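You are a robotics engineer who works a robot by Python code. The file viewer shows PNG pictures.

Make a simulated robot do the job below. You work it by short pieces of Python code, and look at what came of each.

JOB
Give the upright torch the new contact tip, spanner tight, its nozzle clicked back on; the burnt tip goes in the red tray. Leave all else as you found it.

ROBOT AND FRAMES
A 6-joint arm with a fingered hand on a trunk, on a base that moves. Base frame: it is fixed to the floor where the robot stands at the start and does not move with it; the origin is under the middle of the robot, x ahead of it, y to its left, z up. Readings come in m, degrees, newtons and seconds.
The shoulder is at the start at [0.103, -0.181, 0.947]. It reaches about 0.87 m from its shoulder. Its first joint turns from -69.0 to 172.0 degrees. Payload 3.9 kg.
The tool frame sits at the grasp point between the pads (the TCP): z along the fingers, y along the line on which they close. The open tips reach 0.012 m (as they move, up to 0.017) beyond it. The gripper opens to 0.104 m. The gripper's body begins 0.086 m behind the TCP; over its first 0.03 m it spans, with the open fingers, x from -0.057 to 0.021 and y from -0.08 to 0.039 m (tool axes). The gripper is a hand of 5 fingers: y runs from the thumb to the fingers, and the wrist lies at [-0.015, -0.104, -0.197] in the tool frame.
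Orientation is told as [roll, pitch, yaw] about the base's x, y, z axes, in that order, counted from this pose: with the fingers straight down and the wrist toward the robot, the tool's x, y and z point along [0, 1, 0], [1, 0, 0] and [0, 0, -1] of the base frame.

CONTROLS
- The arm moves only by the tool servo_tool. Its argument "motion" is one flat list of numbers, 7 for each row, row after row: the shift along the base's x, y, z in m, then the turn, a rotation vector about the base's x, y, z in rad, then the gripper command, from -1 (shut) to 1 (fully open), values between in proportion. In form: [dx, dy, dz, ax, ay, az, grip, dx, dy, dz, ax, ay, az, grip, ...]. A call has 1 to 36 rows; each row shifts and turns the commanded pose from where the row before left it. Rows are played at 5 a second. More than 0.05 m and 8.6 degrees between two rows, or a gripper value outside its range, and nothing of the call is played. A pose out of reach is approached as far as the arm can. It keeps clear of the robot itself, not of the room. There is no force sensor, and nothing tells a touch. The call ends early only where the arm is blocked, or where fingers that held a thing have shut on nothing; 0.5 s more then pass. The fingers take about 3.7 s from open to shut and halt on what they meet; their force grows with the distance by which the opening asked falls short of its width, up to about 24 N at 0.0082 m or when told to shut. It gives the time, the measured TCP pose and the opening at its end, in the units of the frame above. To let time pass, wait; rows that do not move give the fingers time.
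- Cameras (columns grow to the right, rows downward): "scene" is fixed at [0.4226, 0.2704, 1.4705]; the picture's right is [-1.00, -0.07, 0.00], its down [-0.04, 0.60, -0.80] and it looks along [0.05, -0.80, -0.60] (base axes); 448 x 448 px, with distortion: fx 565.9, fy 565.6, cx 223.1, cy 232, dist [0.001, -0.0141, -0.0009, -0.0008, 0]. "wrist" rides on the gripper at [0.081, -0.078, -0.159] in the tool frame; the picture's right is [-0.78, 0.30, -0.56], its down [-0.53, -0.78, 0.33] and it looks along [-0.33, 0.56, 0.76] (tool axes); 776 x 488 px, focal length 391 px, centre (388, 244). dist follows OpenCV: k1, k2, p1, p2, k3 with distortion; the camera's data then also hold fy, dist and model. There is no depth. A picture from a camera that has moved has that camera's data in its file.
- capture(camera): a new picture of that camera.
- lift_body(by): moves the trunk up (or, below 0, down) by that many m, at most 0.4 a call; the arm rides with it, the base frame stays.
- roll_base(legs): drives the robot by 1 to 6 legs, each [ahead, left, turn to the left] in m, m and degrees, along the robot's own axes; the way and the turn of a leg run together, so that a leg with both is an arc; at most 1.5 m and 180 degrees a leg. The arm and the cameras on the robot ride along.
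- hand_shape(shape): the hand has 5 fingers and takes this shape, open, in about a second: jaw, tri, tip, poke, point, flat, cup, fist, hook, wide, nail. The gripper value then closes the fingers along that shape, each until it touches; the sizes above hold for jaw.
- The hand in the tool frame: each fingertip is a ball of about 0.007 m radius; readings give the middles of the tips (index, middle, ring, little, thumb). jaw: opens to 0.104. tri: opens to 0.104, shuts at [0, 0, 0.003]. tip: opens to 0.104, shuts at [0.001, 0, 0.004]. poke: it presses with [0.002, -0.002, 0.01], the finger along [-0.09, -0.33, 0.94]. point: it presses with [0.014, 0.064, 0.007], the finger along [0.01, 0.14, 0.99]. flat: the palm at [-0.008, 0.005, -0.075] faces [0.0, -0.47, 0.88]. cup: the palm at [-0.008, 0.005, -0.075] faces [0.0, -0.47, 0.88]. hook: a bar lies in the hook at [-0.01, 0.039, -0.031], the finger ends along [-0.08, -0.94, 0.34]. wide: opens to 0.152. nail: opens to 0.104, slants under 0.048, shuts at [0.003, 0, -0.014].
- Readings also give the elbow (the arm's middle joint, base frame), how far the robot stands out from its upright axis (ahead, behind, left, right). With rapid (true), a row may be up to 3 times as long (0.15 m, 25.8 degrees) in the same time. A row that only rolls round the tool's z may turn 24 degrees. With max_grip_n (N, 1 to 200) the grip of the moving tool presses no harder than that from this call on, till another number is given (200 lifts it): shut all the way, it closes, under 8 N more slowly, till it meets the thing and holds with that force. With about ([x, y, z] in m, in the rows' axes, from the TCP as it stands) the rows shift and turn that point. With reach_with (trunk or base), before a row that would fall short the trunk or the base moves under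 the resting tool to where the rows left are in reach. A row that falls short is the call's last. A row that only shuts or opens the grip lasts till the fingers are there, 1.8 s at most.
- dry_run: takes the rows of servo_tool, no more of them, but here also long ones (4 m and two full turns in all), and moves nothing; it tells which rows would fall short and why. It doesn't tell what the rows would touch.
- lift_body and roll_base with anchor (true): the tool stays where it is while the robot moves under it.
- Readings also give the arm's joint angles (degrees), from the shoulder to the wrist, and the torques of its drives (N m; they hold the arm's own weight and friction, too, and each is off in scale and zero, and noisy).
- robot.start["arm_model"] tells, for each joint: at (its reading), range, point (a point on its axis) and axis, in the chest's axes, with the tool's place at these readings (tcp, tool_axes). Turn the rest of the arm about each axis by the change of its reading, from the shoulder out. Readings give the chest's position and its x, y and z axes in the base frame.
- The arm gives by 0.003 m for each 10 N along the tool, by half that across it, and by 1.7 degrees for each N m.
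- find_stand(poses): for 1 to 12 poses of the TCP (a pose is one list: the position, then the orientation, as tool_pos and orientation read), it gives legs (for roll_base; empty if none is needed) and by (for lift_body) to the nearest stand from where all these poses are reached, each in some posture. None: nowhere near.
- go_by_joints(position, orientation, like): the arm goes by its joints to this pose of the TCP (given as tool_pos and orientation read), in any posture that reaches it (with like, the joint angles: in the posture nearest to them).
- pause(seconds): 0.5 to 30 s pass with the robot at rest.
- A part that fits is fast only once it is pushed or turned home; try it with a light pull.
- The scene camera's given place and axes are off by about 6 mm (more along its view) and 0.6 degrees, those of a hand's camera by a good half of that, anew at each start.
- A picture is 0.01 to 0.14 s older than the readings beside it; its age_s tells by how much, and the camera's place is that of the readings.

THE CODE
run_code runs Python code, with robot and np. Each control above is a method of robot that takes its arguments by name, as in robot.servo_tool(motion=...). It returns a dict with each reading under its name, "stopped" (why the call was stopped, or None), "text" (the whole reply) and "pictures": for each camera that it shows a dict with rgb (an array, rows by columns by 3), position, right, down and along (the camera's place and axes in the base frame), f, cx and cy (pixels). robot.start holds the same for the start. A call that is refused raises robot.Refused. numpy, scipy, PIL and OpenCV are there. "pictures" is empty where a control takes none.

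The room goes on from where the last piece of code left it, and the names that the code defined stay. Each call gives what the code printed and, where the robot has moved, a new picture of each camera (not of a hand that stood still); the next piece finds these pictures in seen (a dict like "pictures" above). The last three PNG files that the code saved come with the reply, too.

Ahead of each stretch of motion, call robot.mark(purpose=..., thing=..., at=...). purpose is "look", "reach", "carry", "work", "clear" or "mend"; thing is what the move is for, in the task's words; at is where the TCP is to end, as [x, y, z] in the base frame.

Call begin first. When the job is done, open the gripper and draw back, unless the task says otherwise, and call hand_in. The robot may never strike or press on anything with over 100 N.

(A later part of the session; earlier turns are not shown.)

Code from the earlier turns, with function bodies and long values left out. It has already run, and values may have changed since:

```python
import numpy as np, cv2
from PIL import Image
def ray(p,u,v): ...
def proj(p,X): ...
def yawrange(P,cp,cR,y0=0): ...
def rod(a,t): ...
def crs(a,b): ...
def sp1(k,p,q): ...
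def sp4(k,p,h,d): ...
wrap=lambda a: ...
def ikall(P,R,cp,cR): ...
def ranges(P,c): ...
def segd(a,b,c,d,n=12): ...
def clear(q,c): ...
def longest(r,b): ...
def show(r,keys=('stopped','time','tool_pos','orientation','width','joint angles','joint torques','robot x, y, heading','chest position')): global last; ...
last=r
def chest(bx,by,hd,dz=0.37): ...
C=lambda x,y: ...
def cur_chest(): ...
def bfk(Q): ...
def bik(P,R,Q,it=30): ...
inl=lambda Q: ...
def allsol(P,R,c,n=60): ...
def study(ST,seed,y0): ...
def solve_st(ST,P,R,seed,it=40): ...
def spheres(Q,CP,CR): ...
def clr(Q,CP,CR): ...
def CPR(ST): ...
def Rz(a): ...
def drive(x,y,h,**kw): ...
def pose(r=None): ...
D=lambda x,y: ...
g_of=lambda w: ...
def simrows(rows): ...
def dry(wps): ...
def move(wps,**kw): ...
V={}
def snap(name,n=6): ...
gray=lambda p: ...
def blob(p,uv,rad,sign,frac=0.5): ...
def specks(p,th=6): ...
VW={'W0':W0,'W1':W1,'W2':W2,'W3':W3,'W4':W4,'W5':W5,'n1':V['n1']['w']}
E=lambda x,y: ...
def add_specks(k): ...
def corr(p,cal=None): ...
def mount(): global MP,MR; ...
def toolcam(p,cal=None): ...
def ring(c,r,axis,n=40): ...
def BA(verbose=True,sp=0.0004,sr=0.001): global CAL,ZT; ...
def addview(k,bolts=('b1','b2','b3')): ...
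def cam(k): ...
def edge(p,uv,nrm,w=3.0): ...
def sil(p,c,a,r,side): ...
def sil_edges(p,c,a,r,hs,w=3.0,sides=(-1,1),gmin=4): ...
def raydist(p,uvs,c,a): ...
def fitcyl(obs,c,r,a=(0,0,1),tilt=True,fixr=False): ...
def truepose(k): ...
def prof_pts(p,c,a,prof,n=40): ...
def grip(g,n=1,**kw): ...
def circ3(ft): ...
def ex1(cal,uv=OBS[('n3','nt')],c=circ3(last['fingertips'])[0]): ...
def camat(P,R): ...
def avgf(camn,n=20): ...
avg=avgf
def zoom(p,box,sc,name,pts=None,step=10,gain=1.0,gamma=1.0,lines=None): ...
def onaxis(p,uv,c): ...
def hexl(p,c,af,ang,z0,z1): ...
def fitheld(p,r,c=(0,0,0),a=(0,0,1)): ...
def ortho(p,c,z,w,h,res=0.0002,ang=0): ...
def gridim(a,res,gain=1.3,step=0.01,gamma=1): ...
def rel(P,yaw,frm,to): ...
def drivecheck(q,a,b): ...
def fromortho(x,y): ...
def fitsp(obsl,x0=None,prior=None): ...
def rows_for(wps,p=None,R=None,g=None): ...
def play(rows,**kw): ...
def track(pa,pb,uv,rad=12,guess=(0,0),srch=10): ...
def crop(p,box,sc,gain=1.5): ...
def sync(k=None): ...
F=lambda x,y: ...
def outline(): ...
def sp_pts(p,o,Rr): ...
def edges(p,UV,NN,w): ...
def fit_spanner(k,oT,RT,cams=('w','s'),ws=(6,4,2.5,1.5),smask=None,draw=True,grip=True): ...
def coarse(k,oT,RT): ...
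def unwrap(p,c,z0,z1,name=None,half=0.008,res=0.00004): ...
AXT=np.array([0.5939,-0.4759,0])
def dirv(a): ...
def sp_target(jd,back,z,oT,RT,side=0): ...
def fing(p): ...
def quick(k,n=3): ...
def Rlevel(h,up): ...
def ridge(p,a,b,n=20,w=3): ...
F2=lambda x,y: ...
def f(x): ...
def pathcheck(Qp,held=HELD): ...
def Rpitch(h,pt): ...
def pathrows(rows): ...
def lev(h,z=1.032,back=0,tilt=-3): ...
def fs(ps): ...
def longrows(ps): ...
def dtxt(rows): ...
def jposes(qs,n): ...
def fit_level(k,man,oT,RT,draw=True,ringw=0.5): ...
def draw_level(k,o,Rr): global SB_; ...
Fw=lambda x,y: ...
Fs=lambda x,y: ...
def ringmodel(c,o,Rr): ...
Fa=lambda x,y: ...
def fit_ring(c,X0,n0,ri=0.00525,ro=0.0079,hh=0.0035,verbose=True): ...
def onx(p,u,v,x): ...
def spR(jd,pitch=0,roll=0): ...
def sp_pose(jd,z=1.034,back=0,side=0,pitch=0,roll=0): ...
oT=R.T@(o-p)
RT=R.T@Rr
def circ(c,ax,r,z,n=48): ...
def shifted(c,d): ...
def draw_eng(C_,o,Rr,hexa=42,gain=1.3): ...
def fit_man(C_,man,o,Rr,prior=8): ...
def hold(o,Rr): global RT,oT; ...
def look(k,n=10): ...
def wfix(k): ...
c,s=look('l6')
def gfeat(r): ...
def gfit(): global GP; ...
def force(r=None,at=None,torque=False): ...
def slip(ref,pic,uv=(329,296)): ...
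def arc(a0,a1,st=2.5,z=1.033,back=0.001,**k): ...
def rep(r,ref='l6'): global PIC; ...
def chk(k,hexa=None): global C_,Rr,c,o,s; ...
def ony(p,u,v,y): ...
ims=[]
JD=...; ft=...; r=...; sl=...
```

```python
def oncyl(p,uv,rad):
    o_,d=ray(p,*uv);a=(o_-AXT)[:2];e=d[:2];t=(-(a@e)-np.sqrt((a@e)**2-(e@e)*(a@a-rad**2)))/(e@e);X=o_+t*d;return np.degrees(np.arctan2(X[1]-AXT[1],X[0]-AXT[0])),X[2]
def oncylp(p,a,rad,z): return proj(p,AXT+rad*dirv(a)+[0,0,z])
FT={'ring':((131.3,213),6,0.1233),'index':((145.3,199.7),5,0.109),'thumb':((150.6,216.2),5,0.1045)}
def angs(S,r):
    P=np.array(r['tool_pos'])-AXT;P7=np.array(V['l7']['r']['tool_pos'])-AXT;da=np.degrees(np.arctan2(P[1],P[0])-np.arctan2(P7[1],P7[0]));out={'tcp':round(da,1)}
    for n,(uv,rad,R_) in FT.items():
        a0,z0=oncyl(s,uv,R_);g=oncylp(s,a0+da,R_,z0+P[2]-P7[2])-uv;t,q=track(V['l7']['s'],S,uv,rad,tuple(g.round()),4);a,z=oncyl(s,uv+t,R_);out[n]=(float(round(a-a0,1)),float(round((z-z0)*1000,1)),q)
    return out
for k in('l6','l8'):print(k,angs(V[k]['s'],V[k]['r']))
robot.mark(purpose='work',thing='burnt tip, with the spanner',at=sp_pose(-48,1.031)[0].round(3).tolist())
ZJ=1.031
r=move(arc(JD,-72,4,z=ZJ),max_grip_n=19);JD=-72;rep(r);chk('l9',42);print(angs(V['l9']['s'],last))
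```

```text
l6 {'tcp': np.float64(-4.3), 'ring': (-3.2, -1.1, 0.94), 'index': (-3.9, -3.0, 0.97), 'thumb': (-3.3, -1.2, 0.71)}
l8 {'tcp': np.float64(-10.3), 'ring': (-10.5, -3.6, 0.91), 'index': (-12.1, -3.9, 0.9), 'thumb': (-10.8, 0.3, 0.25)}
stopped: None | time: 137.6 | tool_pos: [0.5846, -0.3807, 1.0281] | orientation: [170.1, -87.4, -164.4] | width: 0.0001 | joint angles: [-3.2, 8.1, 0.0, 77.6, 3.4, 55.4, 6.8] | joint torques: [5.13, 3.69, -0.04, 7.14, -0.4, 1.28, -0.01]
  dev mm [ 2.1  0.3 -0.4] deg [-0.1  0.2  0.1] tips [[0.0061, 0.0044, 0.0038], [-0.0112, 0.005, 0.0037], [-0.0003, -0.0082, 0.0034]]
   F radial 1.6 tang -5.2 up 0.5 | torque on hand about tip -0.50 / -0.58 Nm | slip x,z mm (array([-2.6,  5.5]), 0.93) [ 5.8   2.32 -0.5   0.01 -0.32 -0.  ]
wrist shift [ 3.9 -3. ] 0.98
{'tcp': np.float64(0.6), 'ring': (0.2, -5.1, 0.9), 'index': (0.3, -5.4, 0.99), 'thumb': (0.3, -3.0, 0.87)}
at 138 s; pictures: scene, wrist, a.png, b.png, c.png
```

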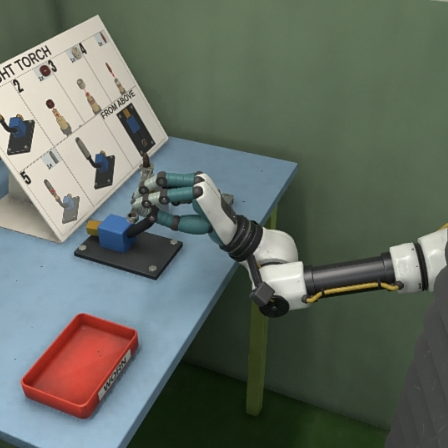

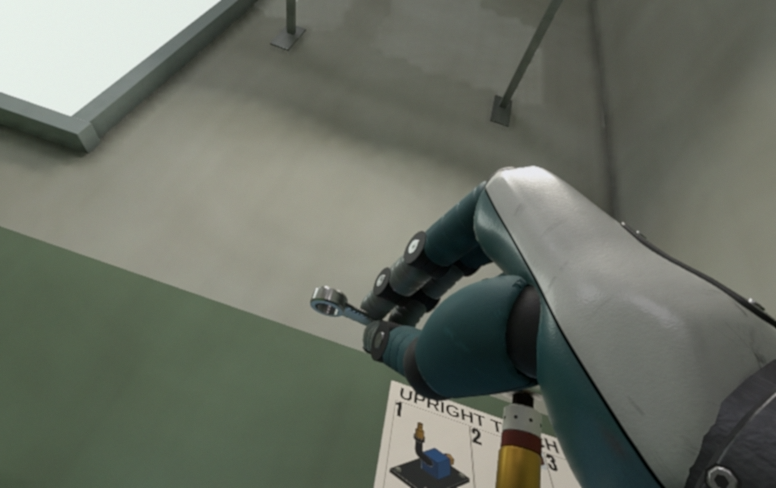

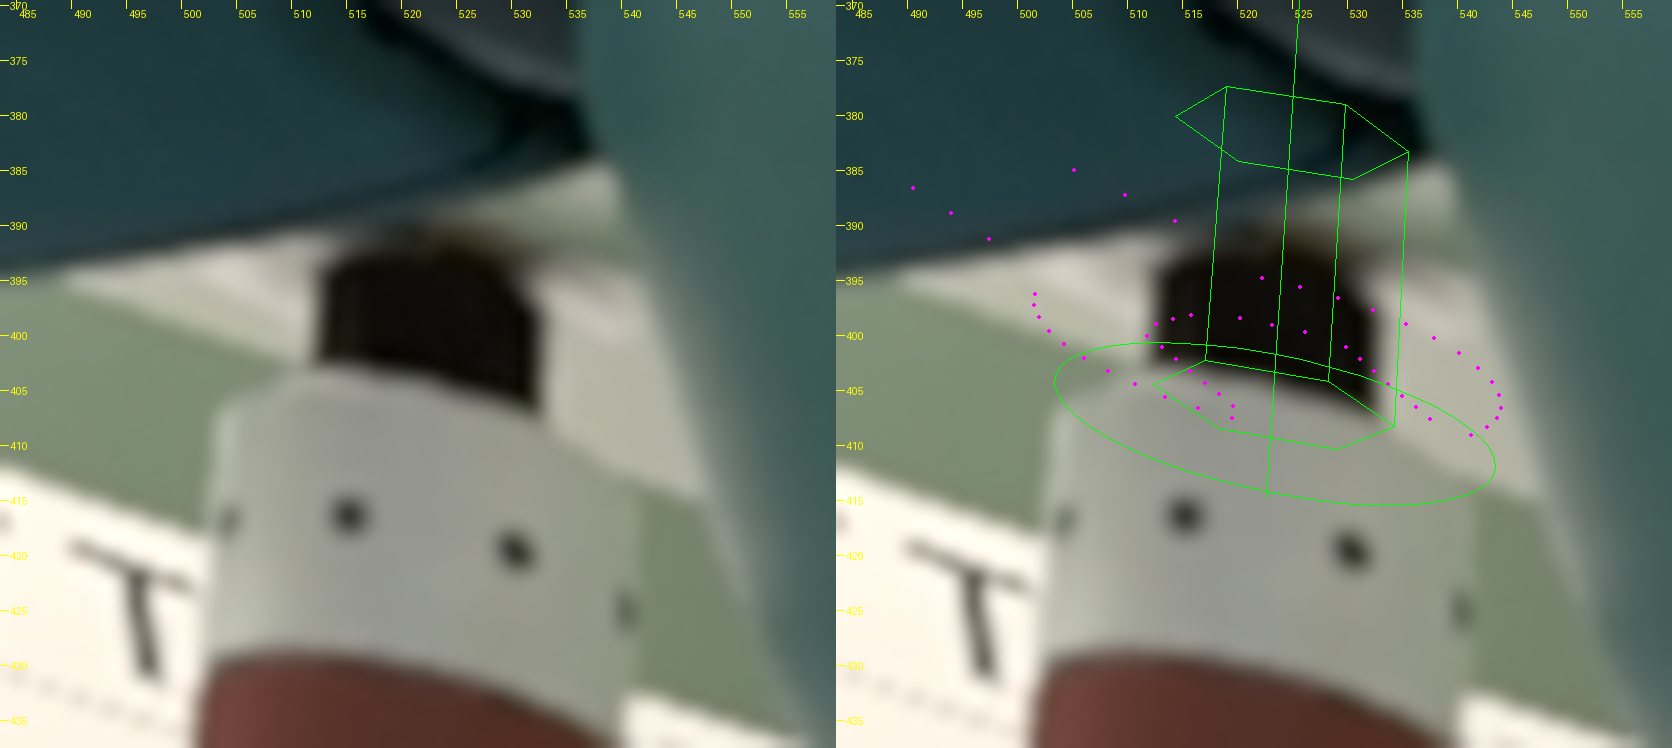

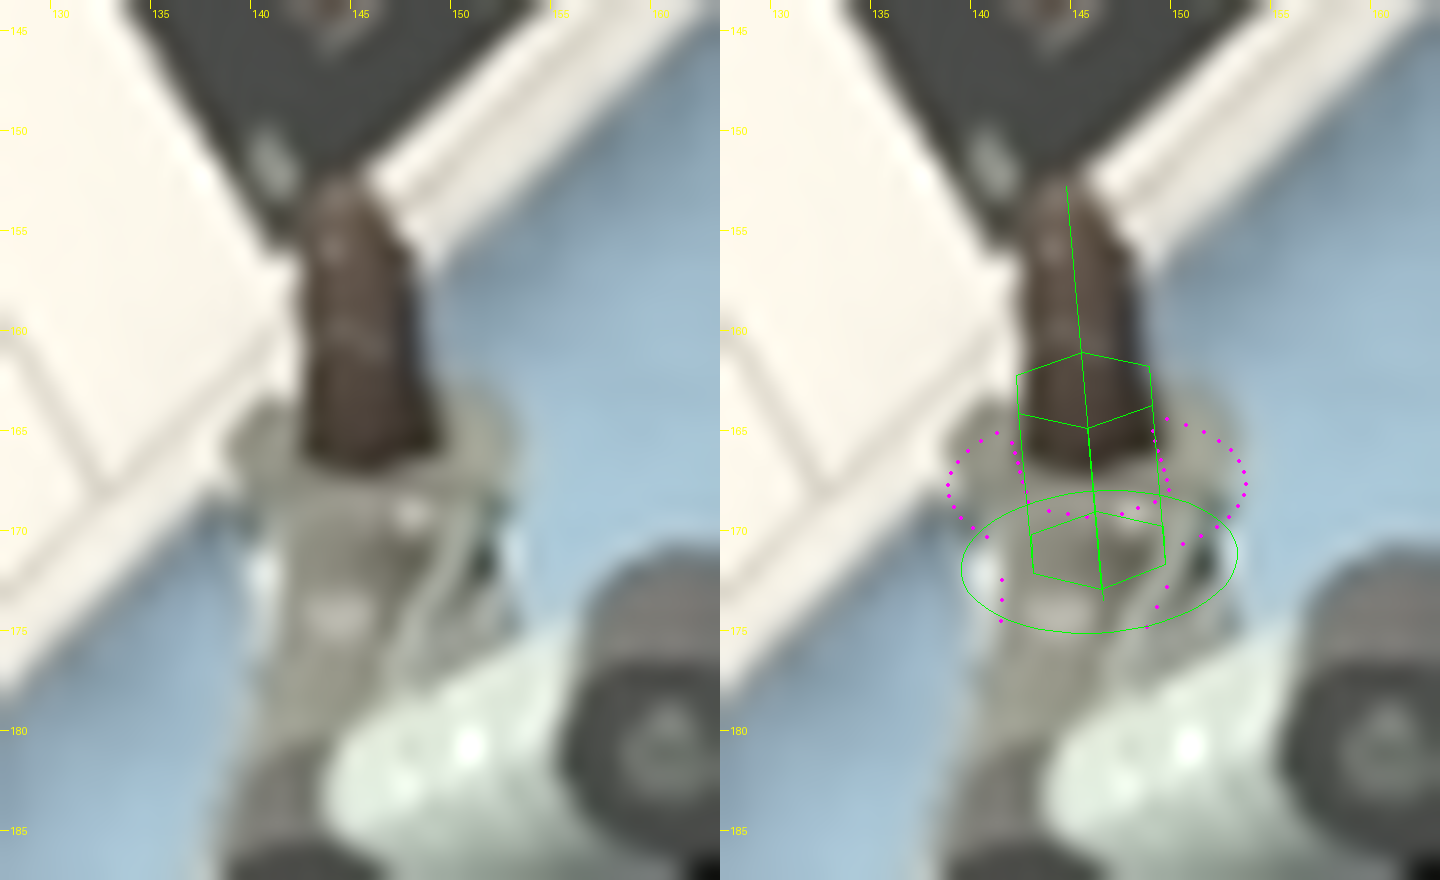

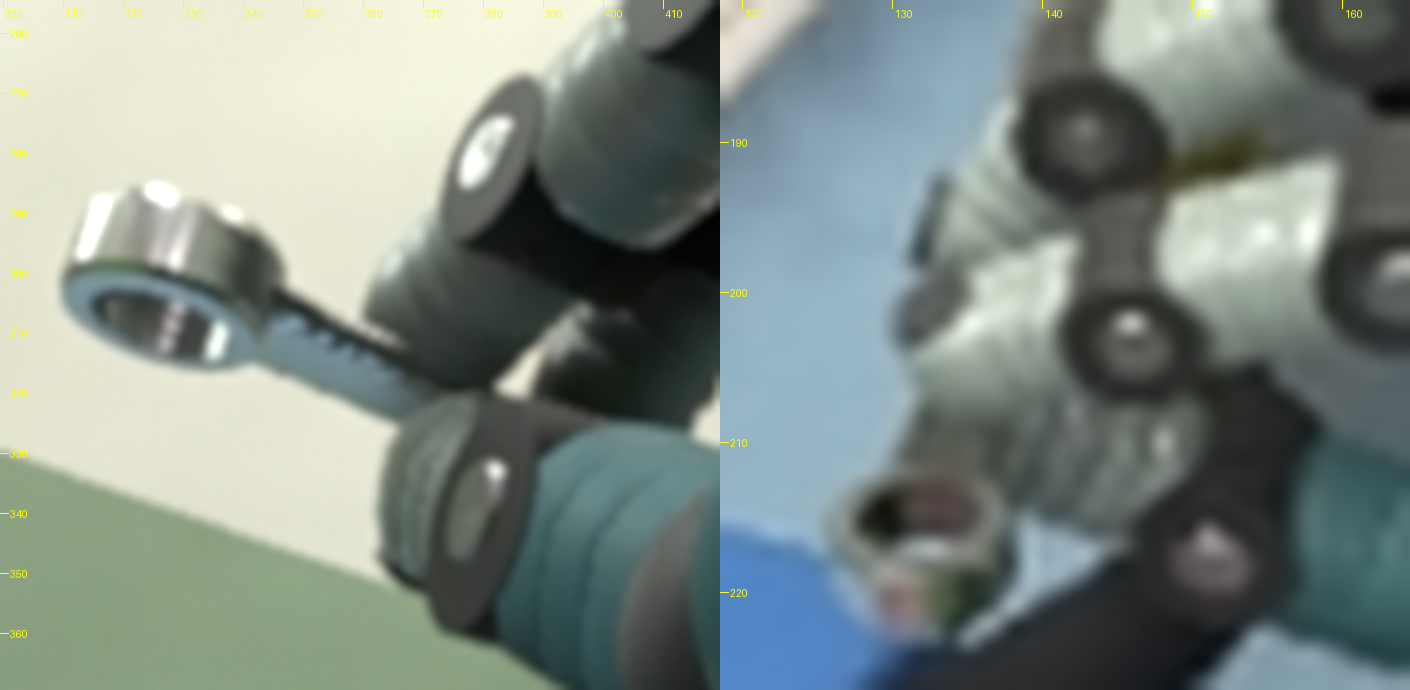

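```python
for d in(2,2,2):
    r=move(arc(JD,JD+d,z=ZJ));JD+=d;ft,sl=rep(r);A_=angs(avg('scene',3),r);print('  ',JD,A_)
    if A_['index'][0]-A_['ring'][0]>0.7 or abs(ft)>12 or abs(ft)<3:break
chk('l10',42)
```

```text
stopped: None | time: 138.2 | tool_pos: [0.5826, -0.3813, 1.0287] | orientation: [170.1, -87.4, -162.8] | width: 0.0001 | joint angles: [-3.5, 9.0, 0.0, 77.5, 2.5, 55.9, 8.9] | joint torques: [4.38, 4.42, -0.13, 7.15, -0.2, 1.74, 0.06]
  dev mm [3.5 0.2 0.2] deg [-0.2  0.2 -0.3] tips [[0.0072, 0.0042, 0.0036], [-0.0099, 0.0046, 0.0036], [-0.0015, -0.0092, 0.0033]]
   F radial 2.0 tang -8.5 up -0.1 | torque on hand about tip -0.81 / -1.04 Nm | slip x,z mm (array([-2.3,  6.4]), 0.92) [ 8.54  3.89 -0.71  0.07 -0.21 -0.18]
   -70 {'tcp': np.float64(1.8), 'ring': (1.2, -4.5, 0.83), 'index': (1.7, -6.1, 0.97), 'thumb': (1.4, -2.0, 0.65)}
stopped: None | time: 138.7 | tool_pos: [0.5783, -0.3803, 1.0297] | orientation: [168.8, -87.2, -159.1] | width: 0.0001 | joint angles: [-3.7, 9.9, 0.0, 77.0, 1.4, 57.0, 11.7] | joint torques: [4.23, 4.61, -0.23, 7.29, -0.34, 1.79, 0.06]
  dev mm [2.4 1.7 1.2] deg [-0.   0.1  0.1] tips [[0.0083, 0.0041, 0.0038], [-0.0099, 0.0046, 0.0036], [-0.0015, -0.0092, 0.0033]]
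   F radial 0.9 tang -8.6 up -0.3 | torque on hand about tip -0.82 / -1.07 Nm | slip x,z mm (array([-2.2,  6.7]), 0.92) [ 9.11  3.22 -1.25  0.15 -0.32 -0.16]
   -68 {'tcp': np.float64(4.3), 'ring': (3.4, -4.3, 0.77), 'index': (4.3, -6.3, 0.97), 'thumb': (4.2, -0.8, 0.45)}
wrist shift [4.6 0.3] 0.96
at 139 s; pictures: scene, wrist, a.png, b.png, c.png
```

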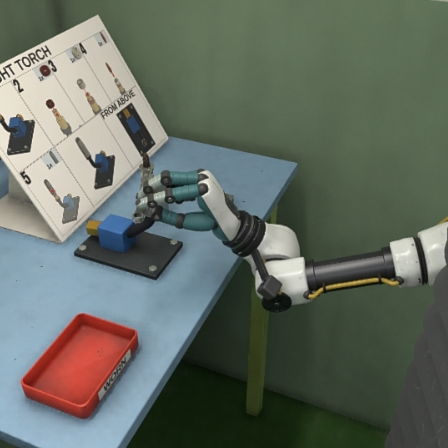

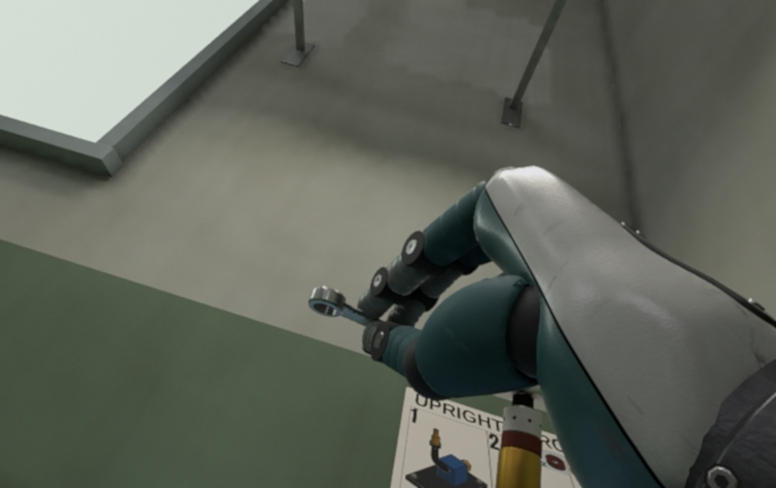

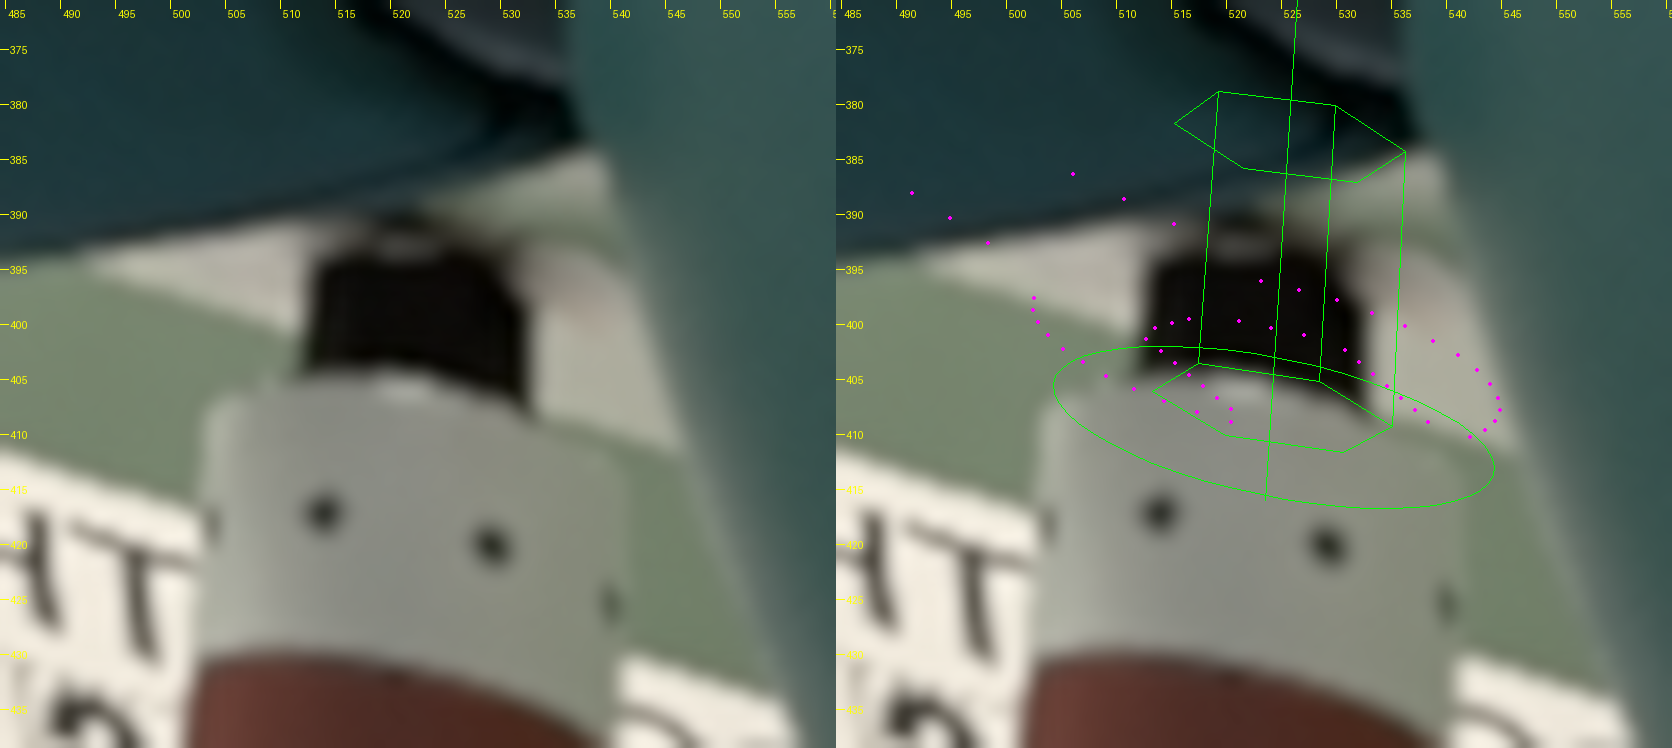

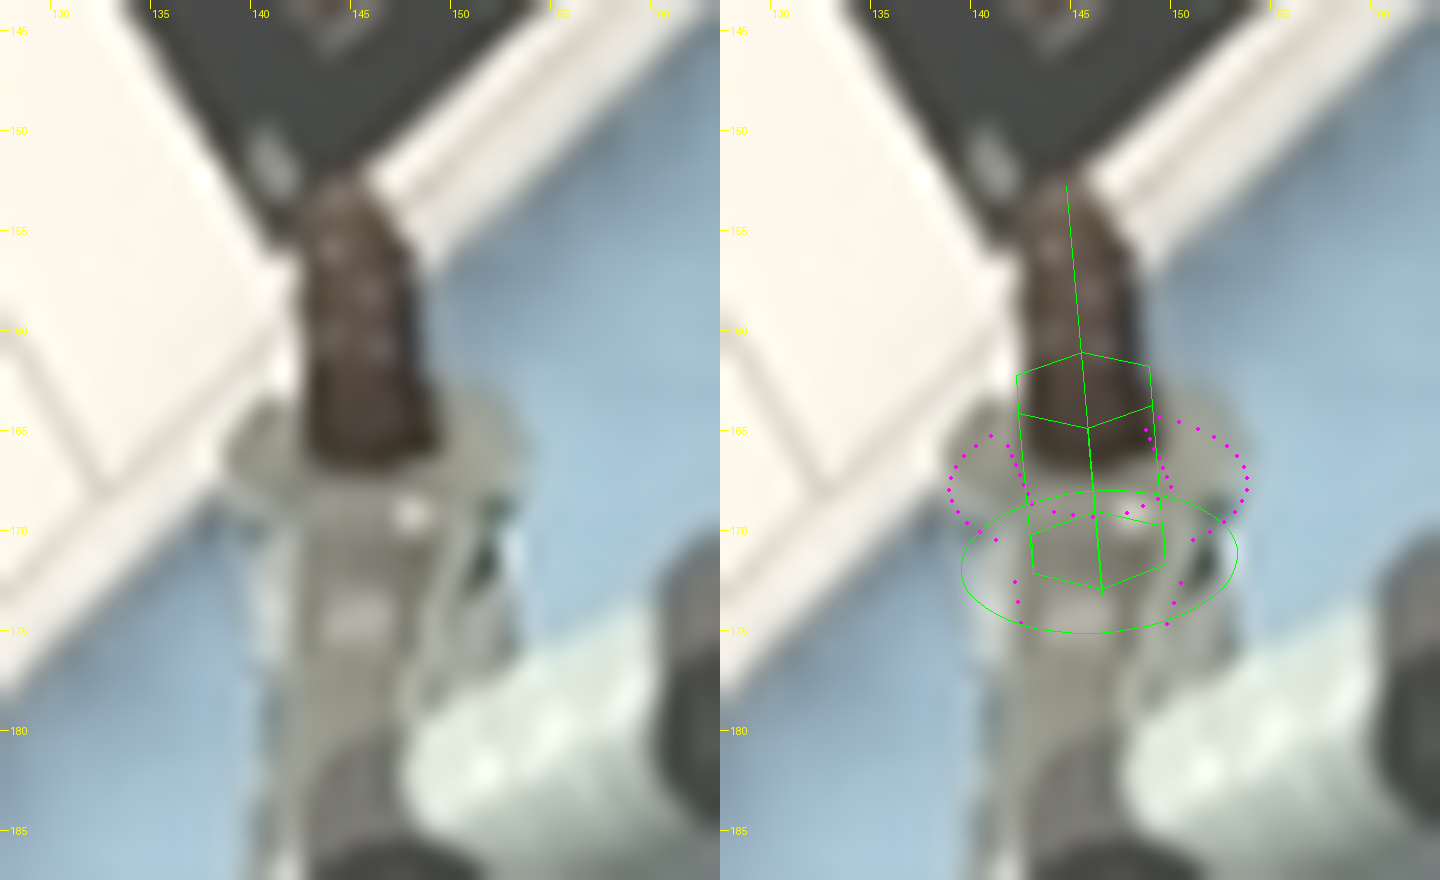

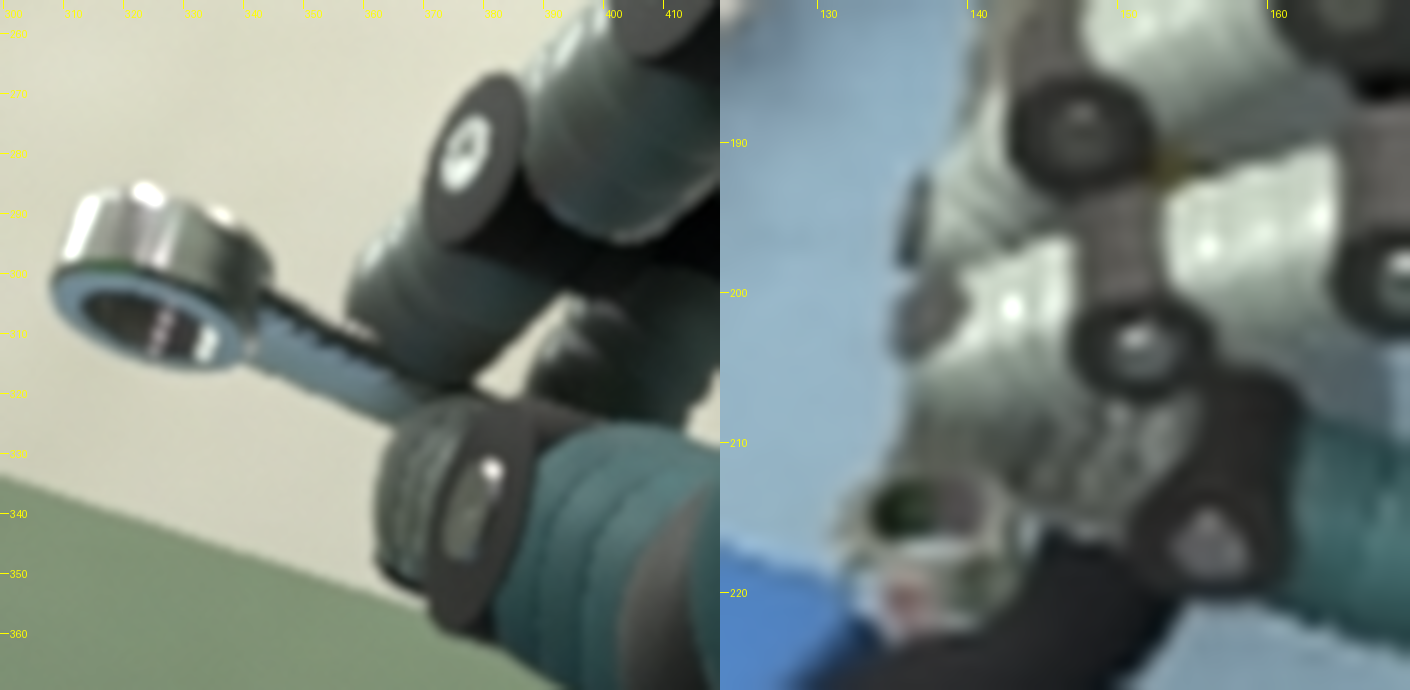

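```python
FT2=None
def angs2(S,r,ref):
    # angles by tracking from a recent reference
    Sr,rr,F=ref;P=np.array(r['tool_pos'])-AXT;P7=np.array(rr['tool_pos'])-AXT;da=np.degrees(np.arctan2(P[1],P[0])-np.arctan2(P7[1],P7[0]));out={};Fn={}
    for n,(uv,rad,R_) in F.items():
        a0,z0=oncyl(s,uv,R_);g=oncylp(s,a0+da,R_,z0+P[2]-P7[2])-uv;t,q=track(Sr,S,uv,rad,tuple(g.round()),4);a,z=oncyl(s,uv+t,R_);out[n]=(float(round(a-oncyl(s,FT[n][0],R_)[0],1)),q);Fn[n]=(uv+t,rad,R_)
    return out,(S,r,Fn)
FT['ring']=((131.3,213),4,0.1233);FT['index']=((145.3,199.7),4,0.109);FT['thumb']=((150.6,216.2),3,0.1045)
REF=(V['l7']['s'],V['l7']['r'],FT)
for k in('l9','l10'):A_,REF=angs2(V[k]['s'],V[k]['r'],REF);print(A_)
r=move(arc(JD,JD+6,3,z=ZJ));JD+=6;ft,sl=rep(r,'l10');chk('l11');A_,REF=angs2(V['l11']['s'],r,REF);print(JD,A_)
```

```text
{'ring': (0.0, 0.91), 'index': (0.3, 0.98), 'thumb': (0.6, 0.98)}
{'ring': (3.5, 0.96), 'index': (4.4, 0.9), 'thumb': (4.3, 0.93)}
stopped: None | time: 139.6 | tool_pos: [0.5674, -0.3837, 1.0278] | orientation: [166.7, -87.4, -151.0] | width: 0.0001 | joint angles: [-4.2, 12.9, 0.0, 75.3, -1.3, 60.1, 19.1] | joint torques: [5.62, 6.33, -0.08, 6.29, 0.23, 1.59, 0.01]
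  dev mm [ 1.3  0.7 -0.7] deg [-0.   0.3  0.1] tips [[0.0083, 0.0041, 0.0038], [-0.0099, 0.0046, 0.0036], [-0.0015, -0.0092, 0.0033]]
   F radial 3.3 tang -6.8 up -0.9 | torque on hand about tip -0.65 / -1.14 Nm | slip x,z mm (array([ 0.4, -0.4]), 0.98) [ 4.12  6.54  0.63  0.17  0.44 -0.58]
wrist shift [8.4 1.5] 0.92
-62 {'ring': (10.3, 0.89), 'index': (11.1, 0.95), 'thumb': (11.0, 0.89)}
at 140 s; pictures: scene, wrist, a.png, b.png, c.png
```

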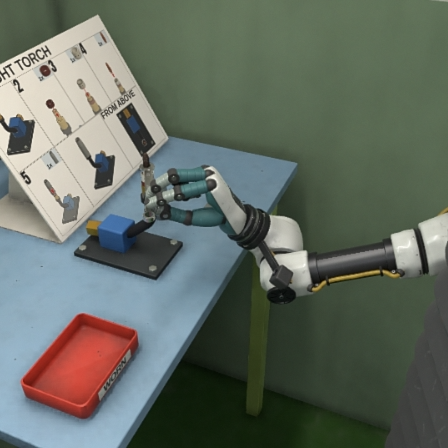

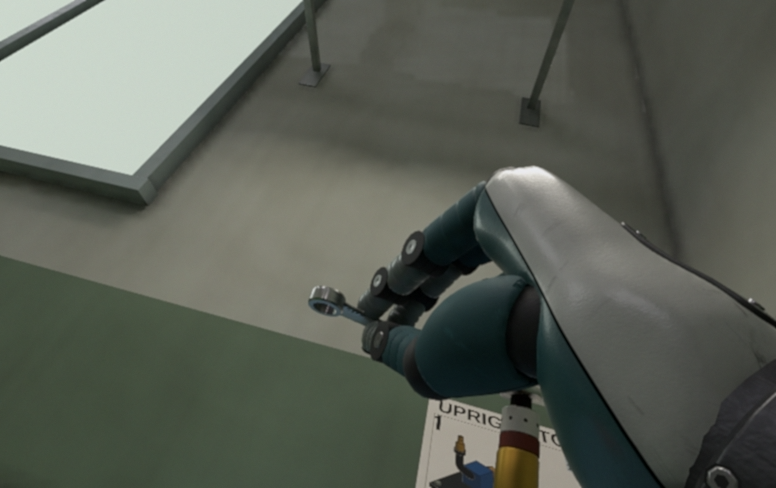

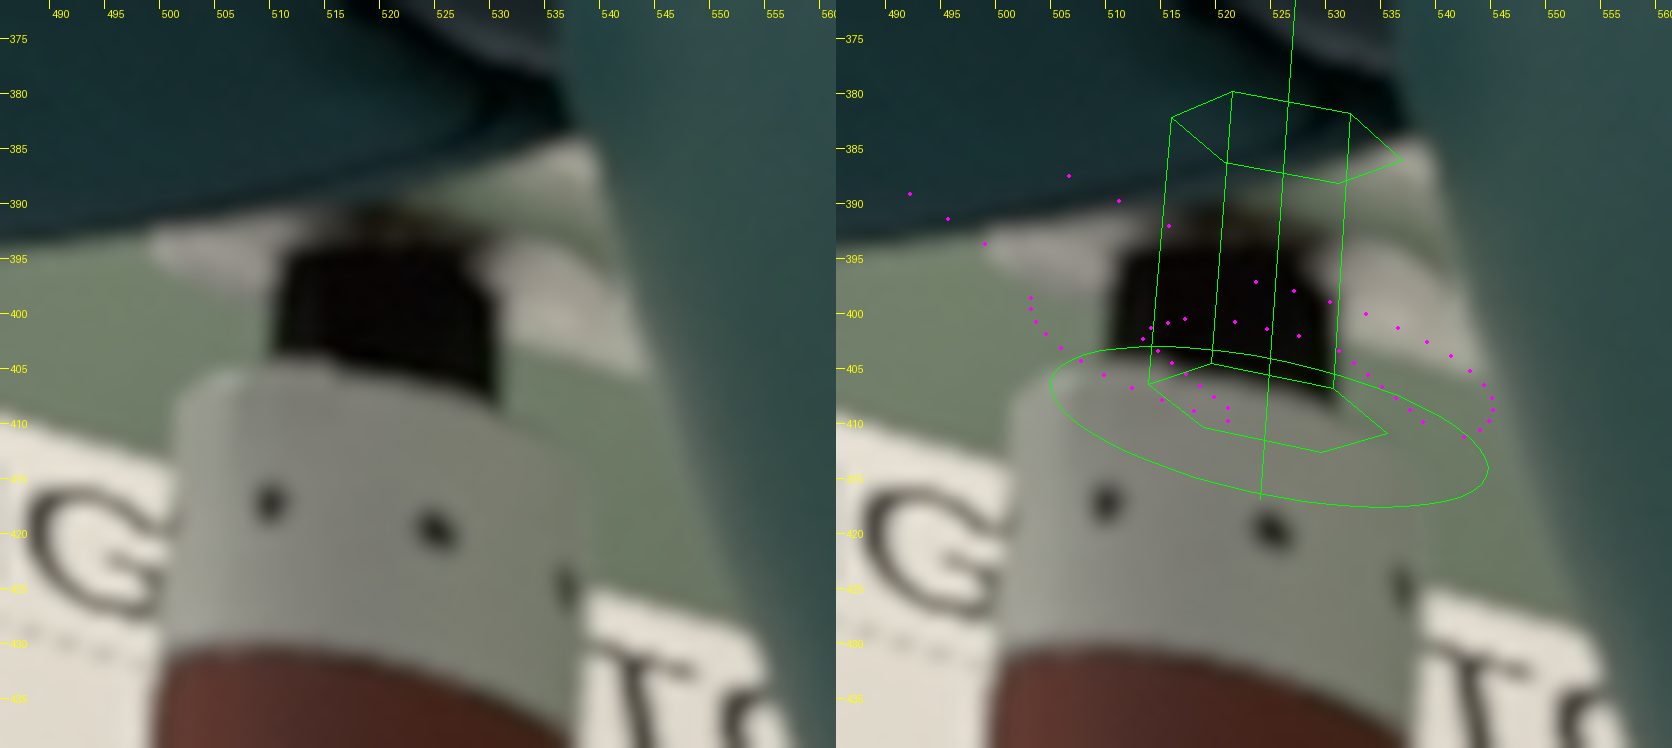

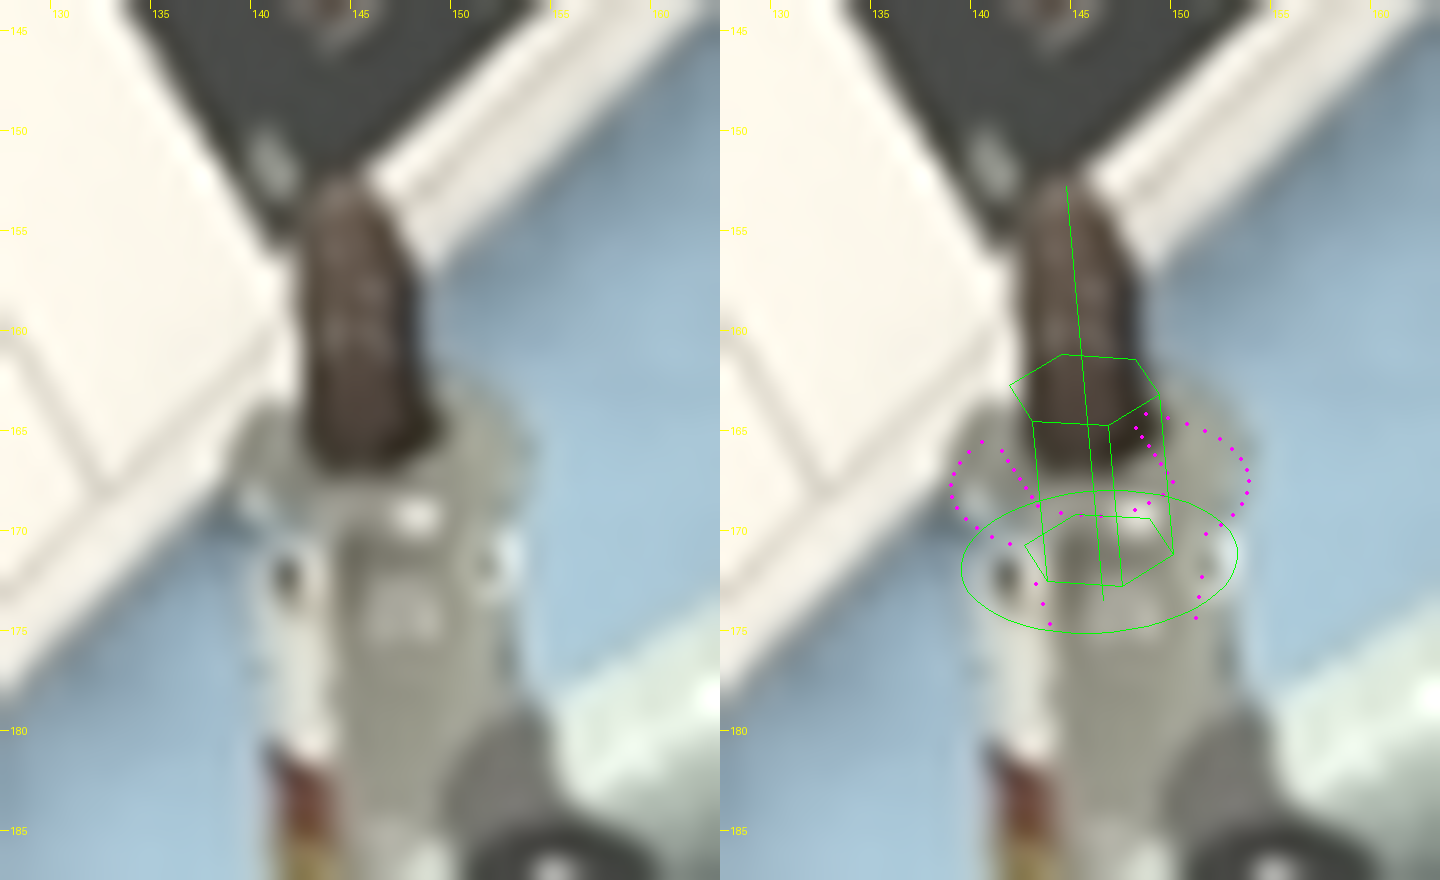

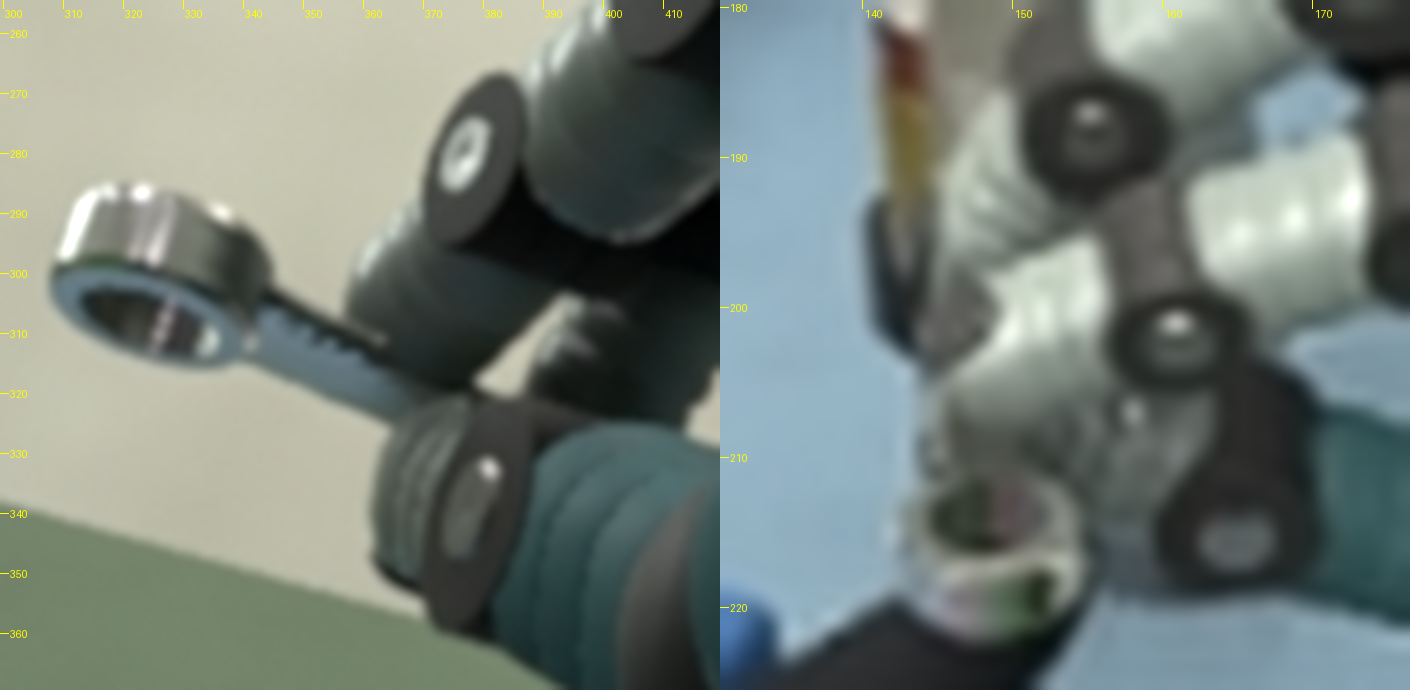

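```python
w=arc(JD,-48,3.5,z=ZJ,back=0.0016);print(simrows(rows_for(w)))
r=move(w);JD=-48;ft,sl=rep(r,'l10');chk('l12');A_,REF=angs2(V['l12']['s'],r,REF);print(JD,A_)
for a in(-42,-38,-34,-30):print(a,simrows(rows_for(arc(JD,a,3,z=ZJ))))
```

```text
{'n': 4, 'bad': [], 'q': [-3.0, 19.0, 0.0, 68.0, -7.0, 71.0, 35.0], 'torch': 0.053, 'card': 0.284, 'block': 0.12, 'newtip': 0.129, 'noz': 0.155, 'wall': 0.288, 'table': 0.034}
stopped: None | time: 140.8 | tool_pos: [0.5425, -0.3953, 1.0296] | orientation: [164.5, -87.2, -134.4] | width: 0.0001 | joint angles: [-3.0, 19.1, 0.0, 68.6, -7.1, 70.8, 34.7] | joint torques: [7.58, 7.88, -0.09, 5.92, 0.24, 0.49, -0.12]
  dev mm [-1.9 -1.9  1.1] deg [0.1 0.2 0.5] tips [[0.0083, 0.0041, 0.0038], [-0.0099, 0.0046, 0.0036], [-0.0015, -0.0092, 0.0033]]
   F radial 3.3 tang -0.3 up -0.7 | torque on hand about tip -0.03 / -0.43 Nm | slip x,z mm (array([ 1. , -2.4]), 0.92) [-1.95  4.32 -0.26  0.22  0.12 -0.38]
wrist shift [14.6  4. ] 0.95
-48 {'ring': (26.8, 0.93), 'index': (27.3, 0.8), 'thumb': (27.6, 0.89)}
-42 {'n': 2, 'bad': [], 'q': [-1.0, 21.0, 0.0, 64.0, -10.0, 77.0, 41.0], 'torch': 0.055, 'card': 0.285, 'block': 0.122, 'newtip': 0.111, 'noz': 0.15, 'wall': 0.278, 'table': 0.028}
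-38 {'n': 4, 'bad': [], 'q': [1.0, 23.0, 0.0, 60.0, -11.0, 81.0, 45.0], 'torch': 0.055, 'card': 0.283, 'block': 0.121, 'newtip': 0.099, 'noz': 0.145, 'wall': 0.268, 'table': 0.02}
-34 {'n': 5, 'bad': [], 'q': [3.0, 24.0, 0.0, 56.0, -13.0, 85.0, 48.0], 'torch': 0.055, 'card': 0.281, 'block': 0.12, 'newtip': 0.086, 'noz': 0.14, 'wall': 0.256, 'table': 0.012}
-30 {'n': 6, 'bad': [], 'q': [5.0, 24.0, 0.0, 52.0, -15.0, 90.0, 52.0], 'torch': 0.055, 'card': 0.278, 'block': 0.119, 'newtip': 0.073, 'noz': 0.134, 'wall': 0.245, 'table': 0.002}
at 141 s; pictures: scene, wrist, a.png, b.png, c.png
```

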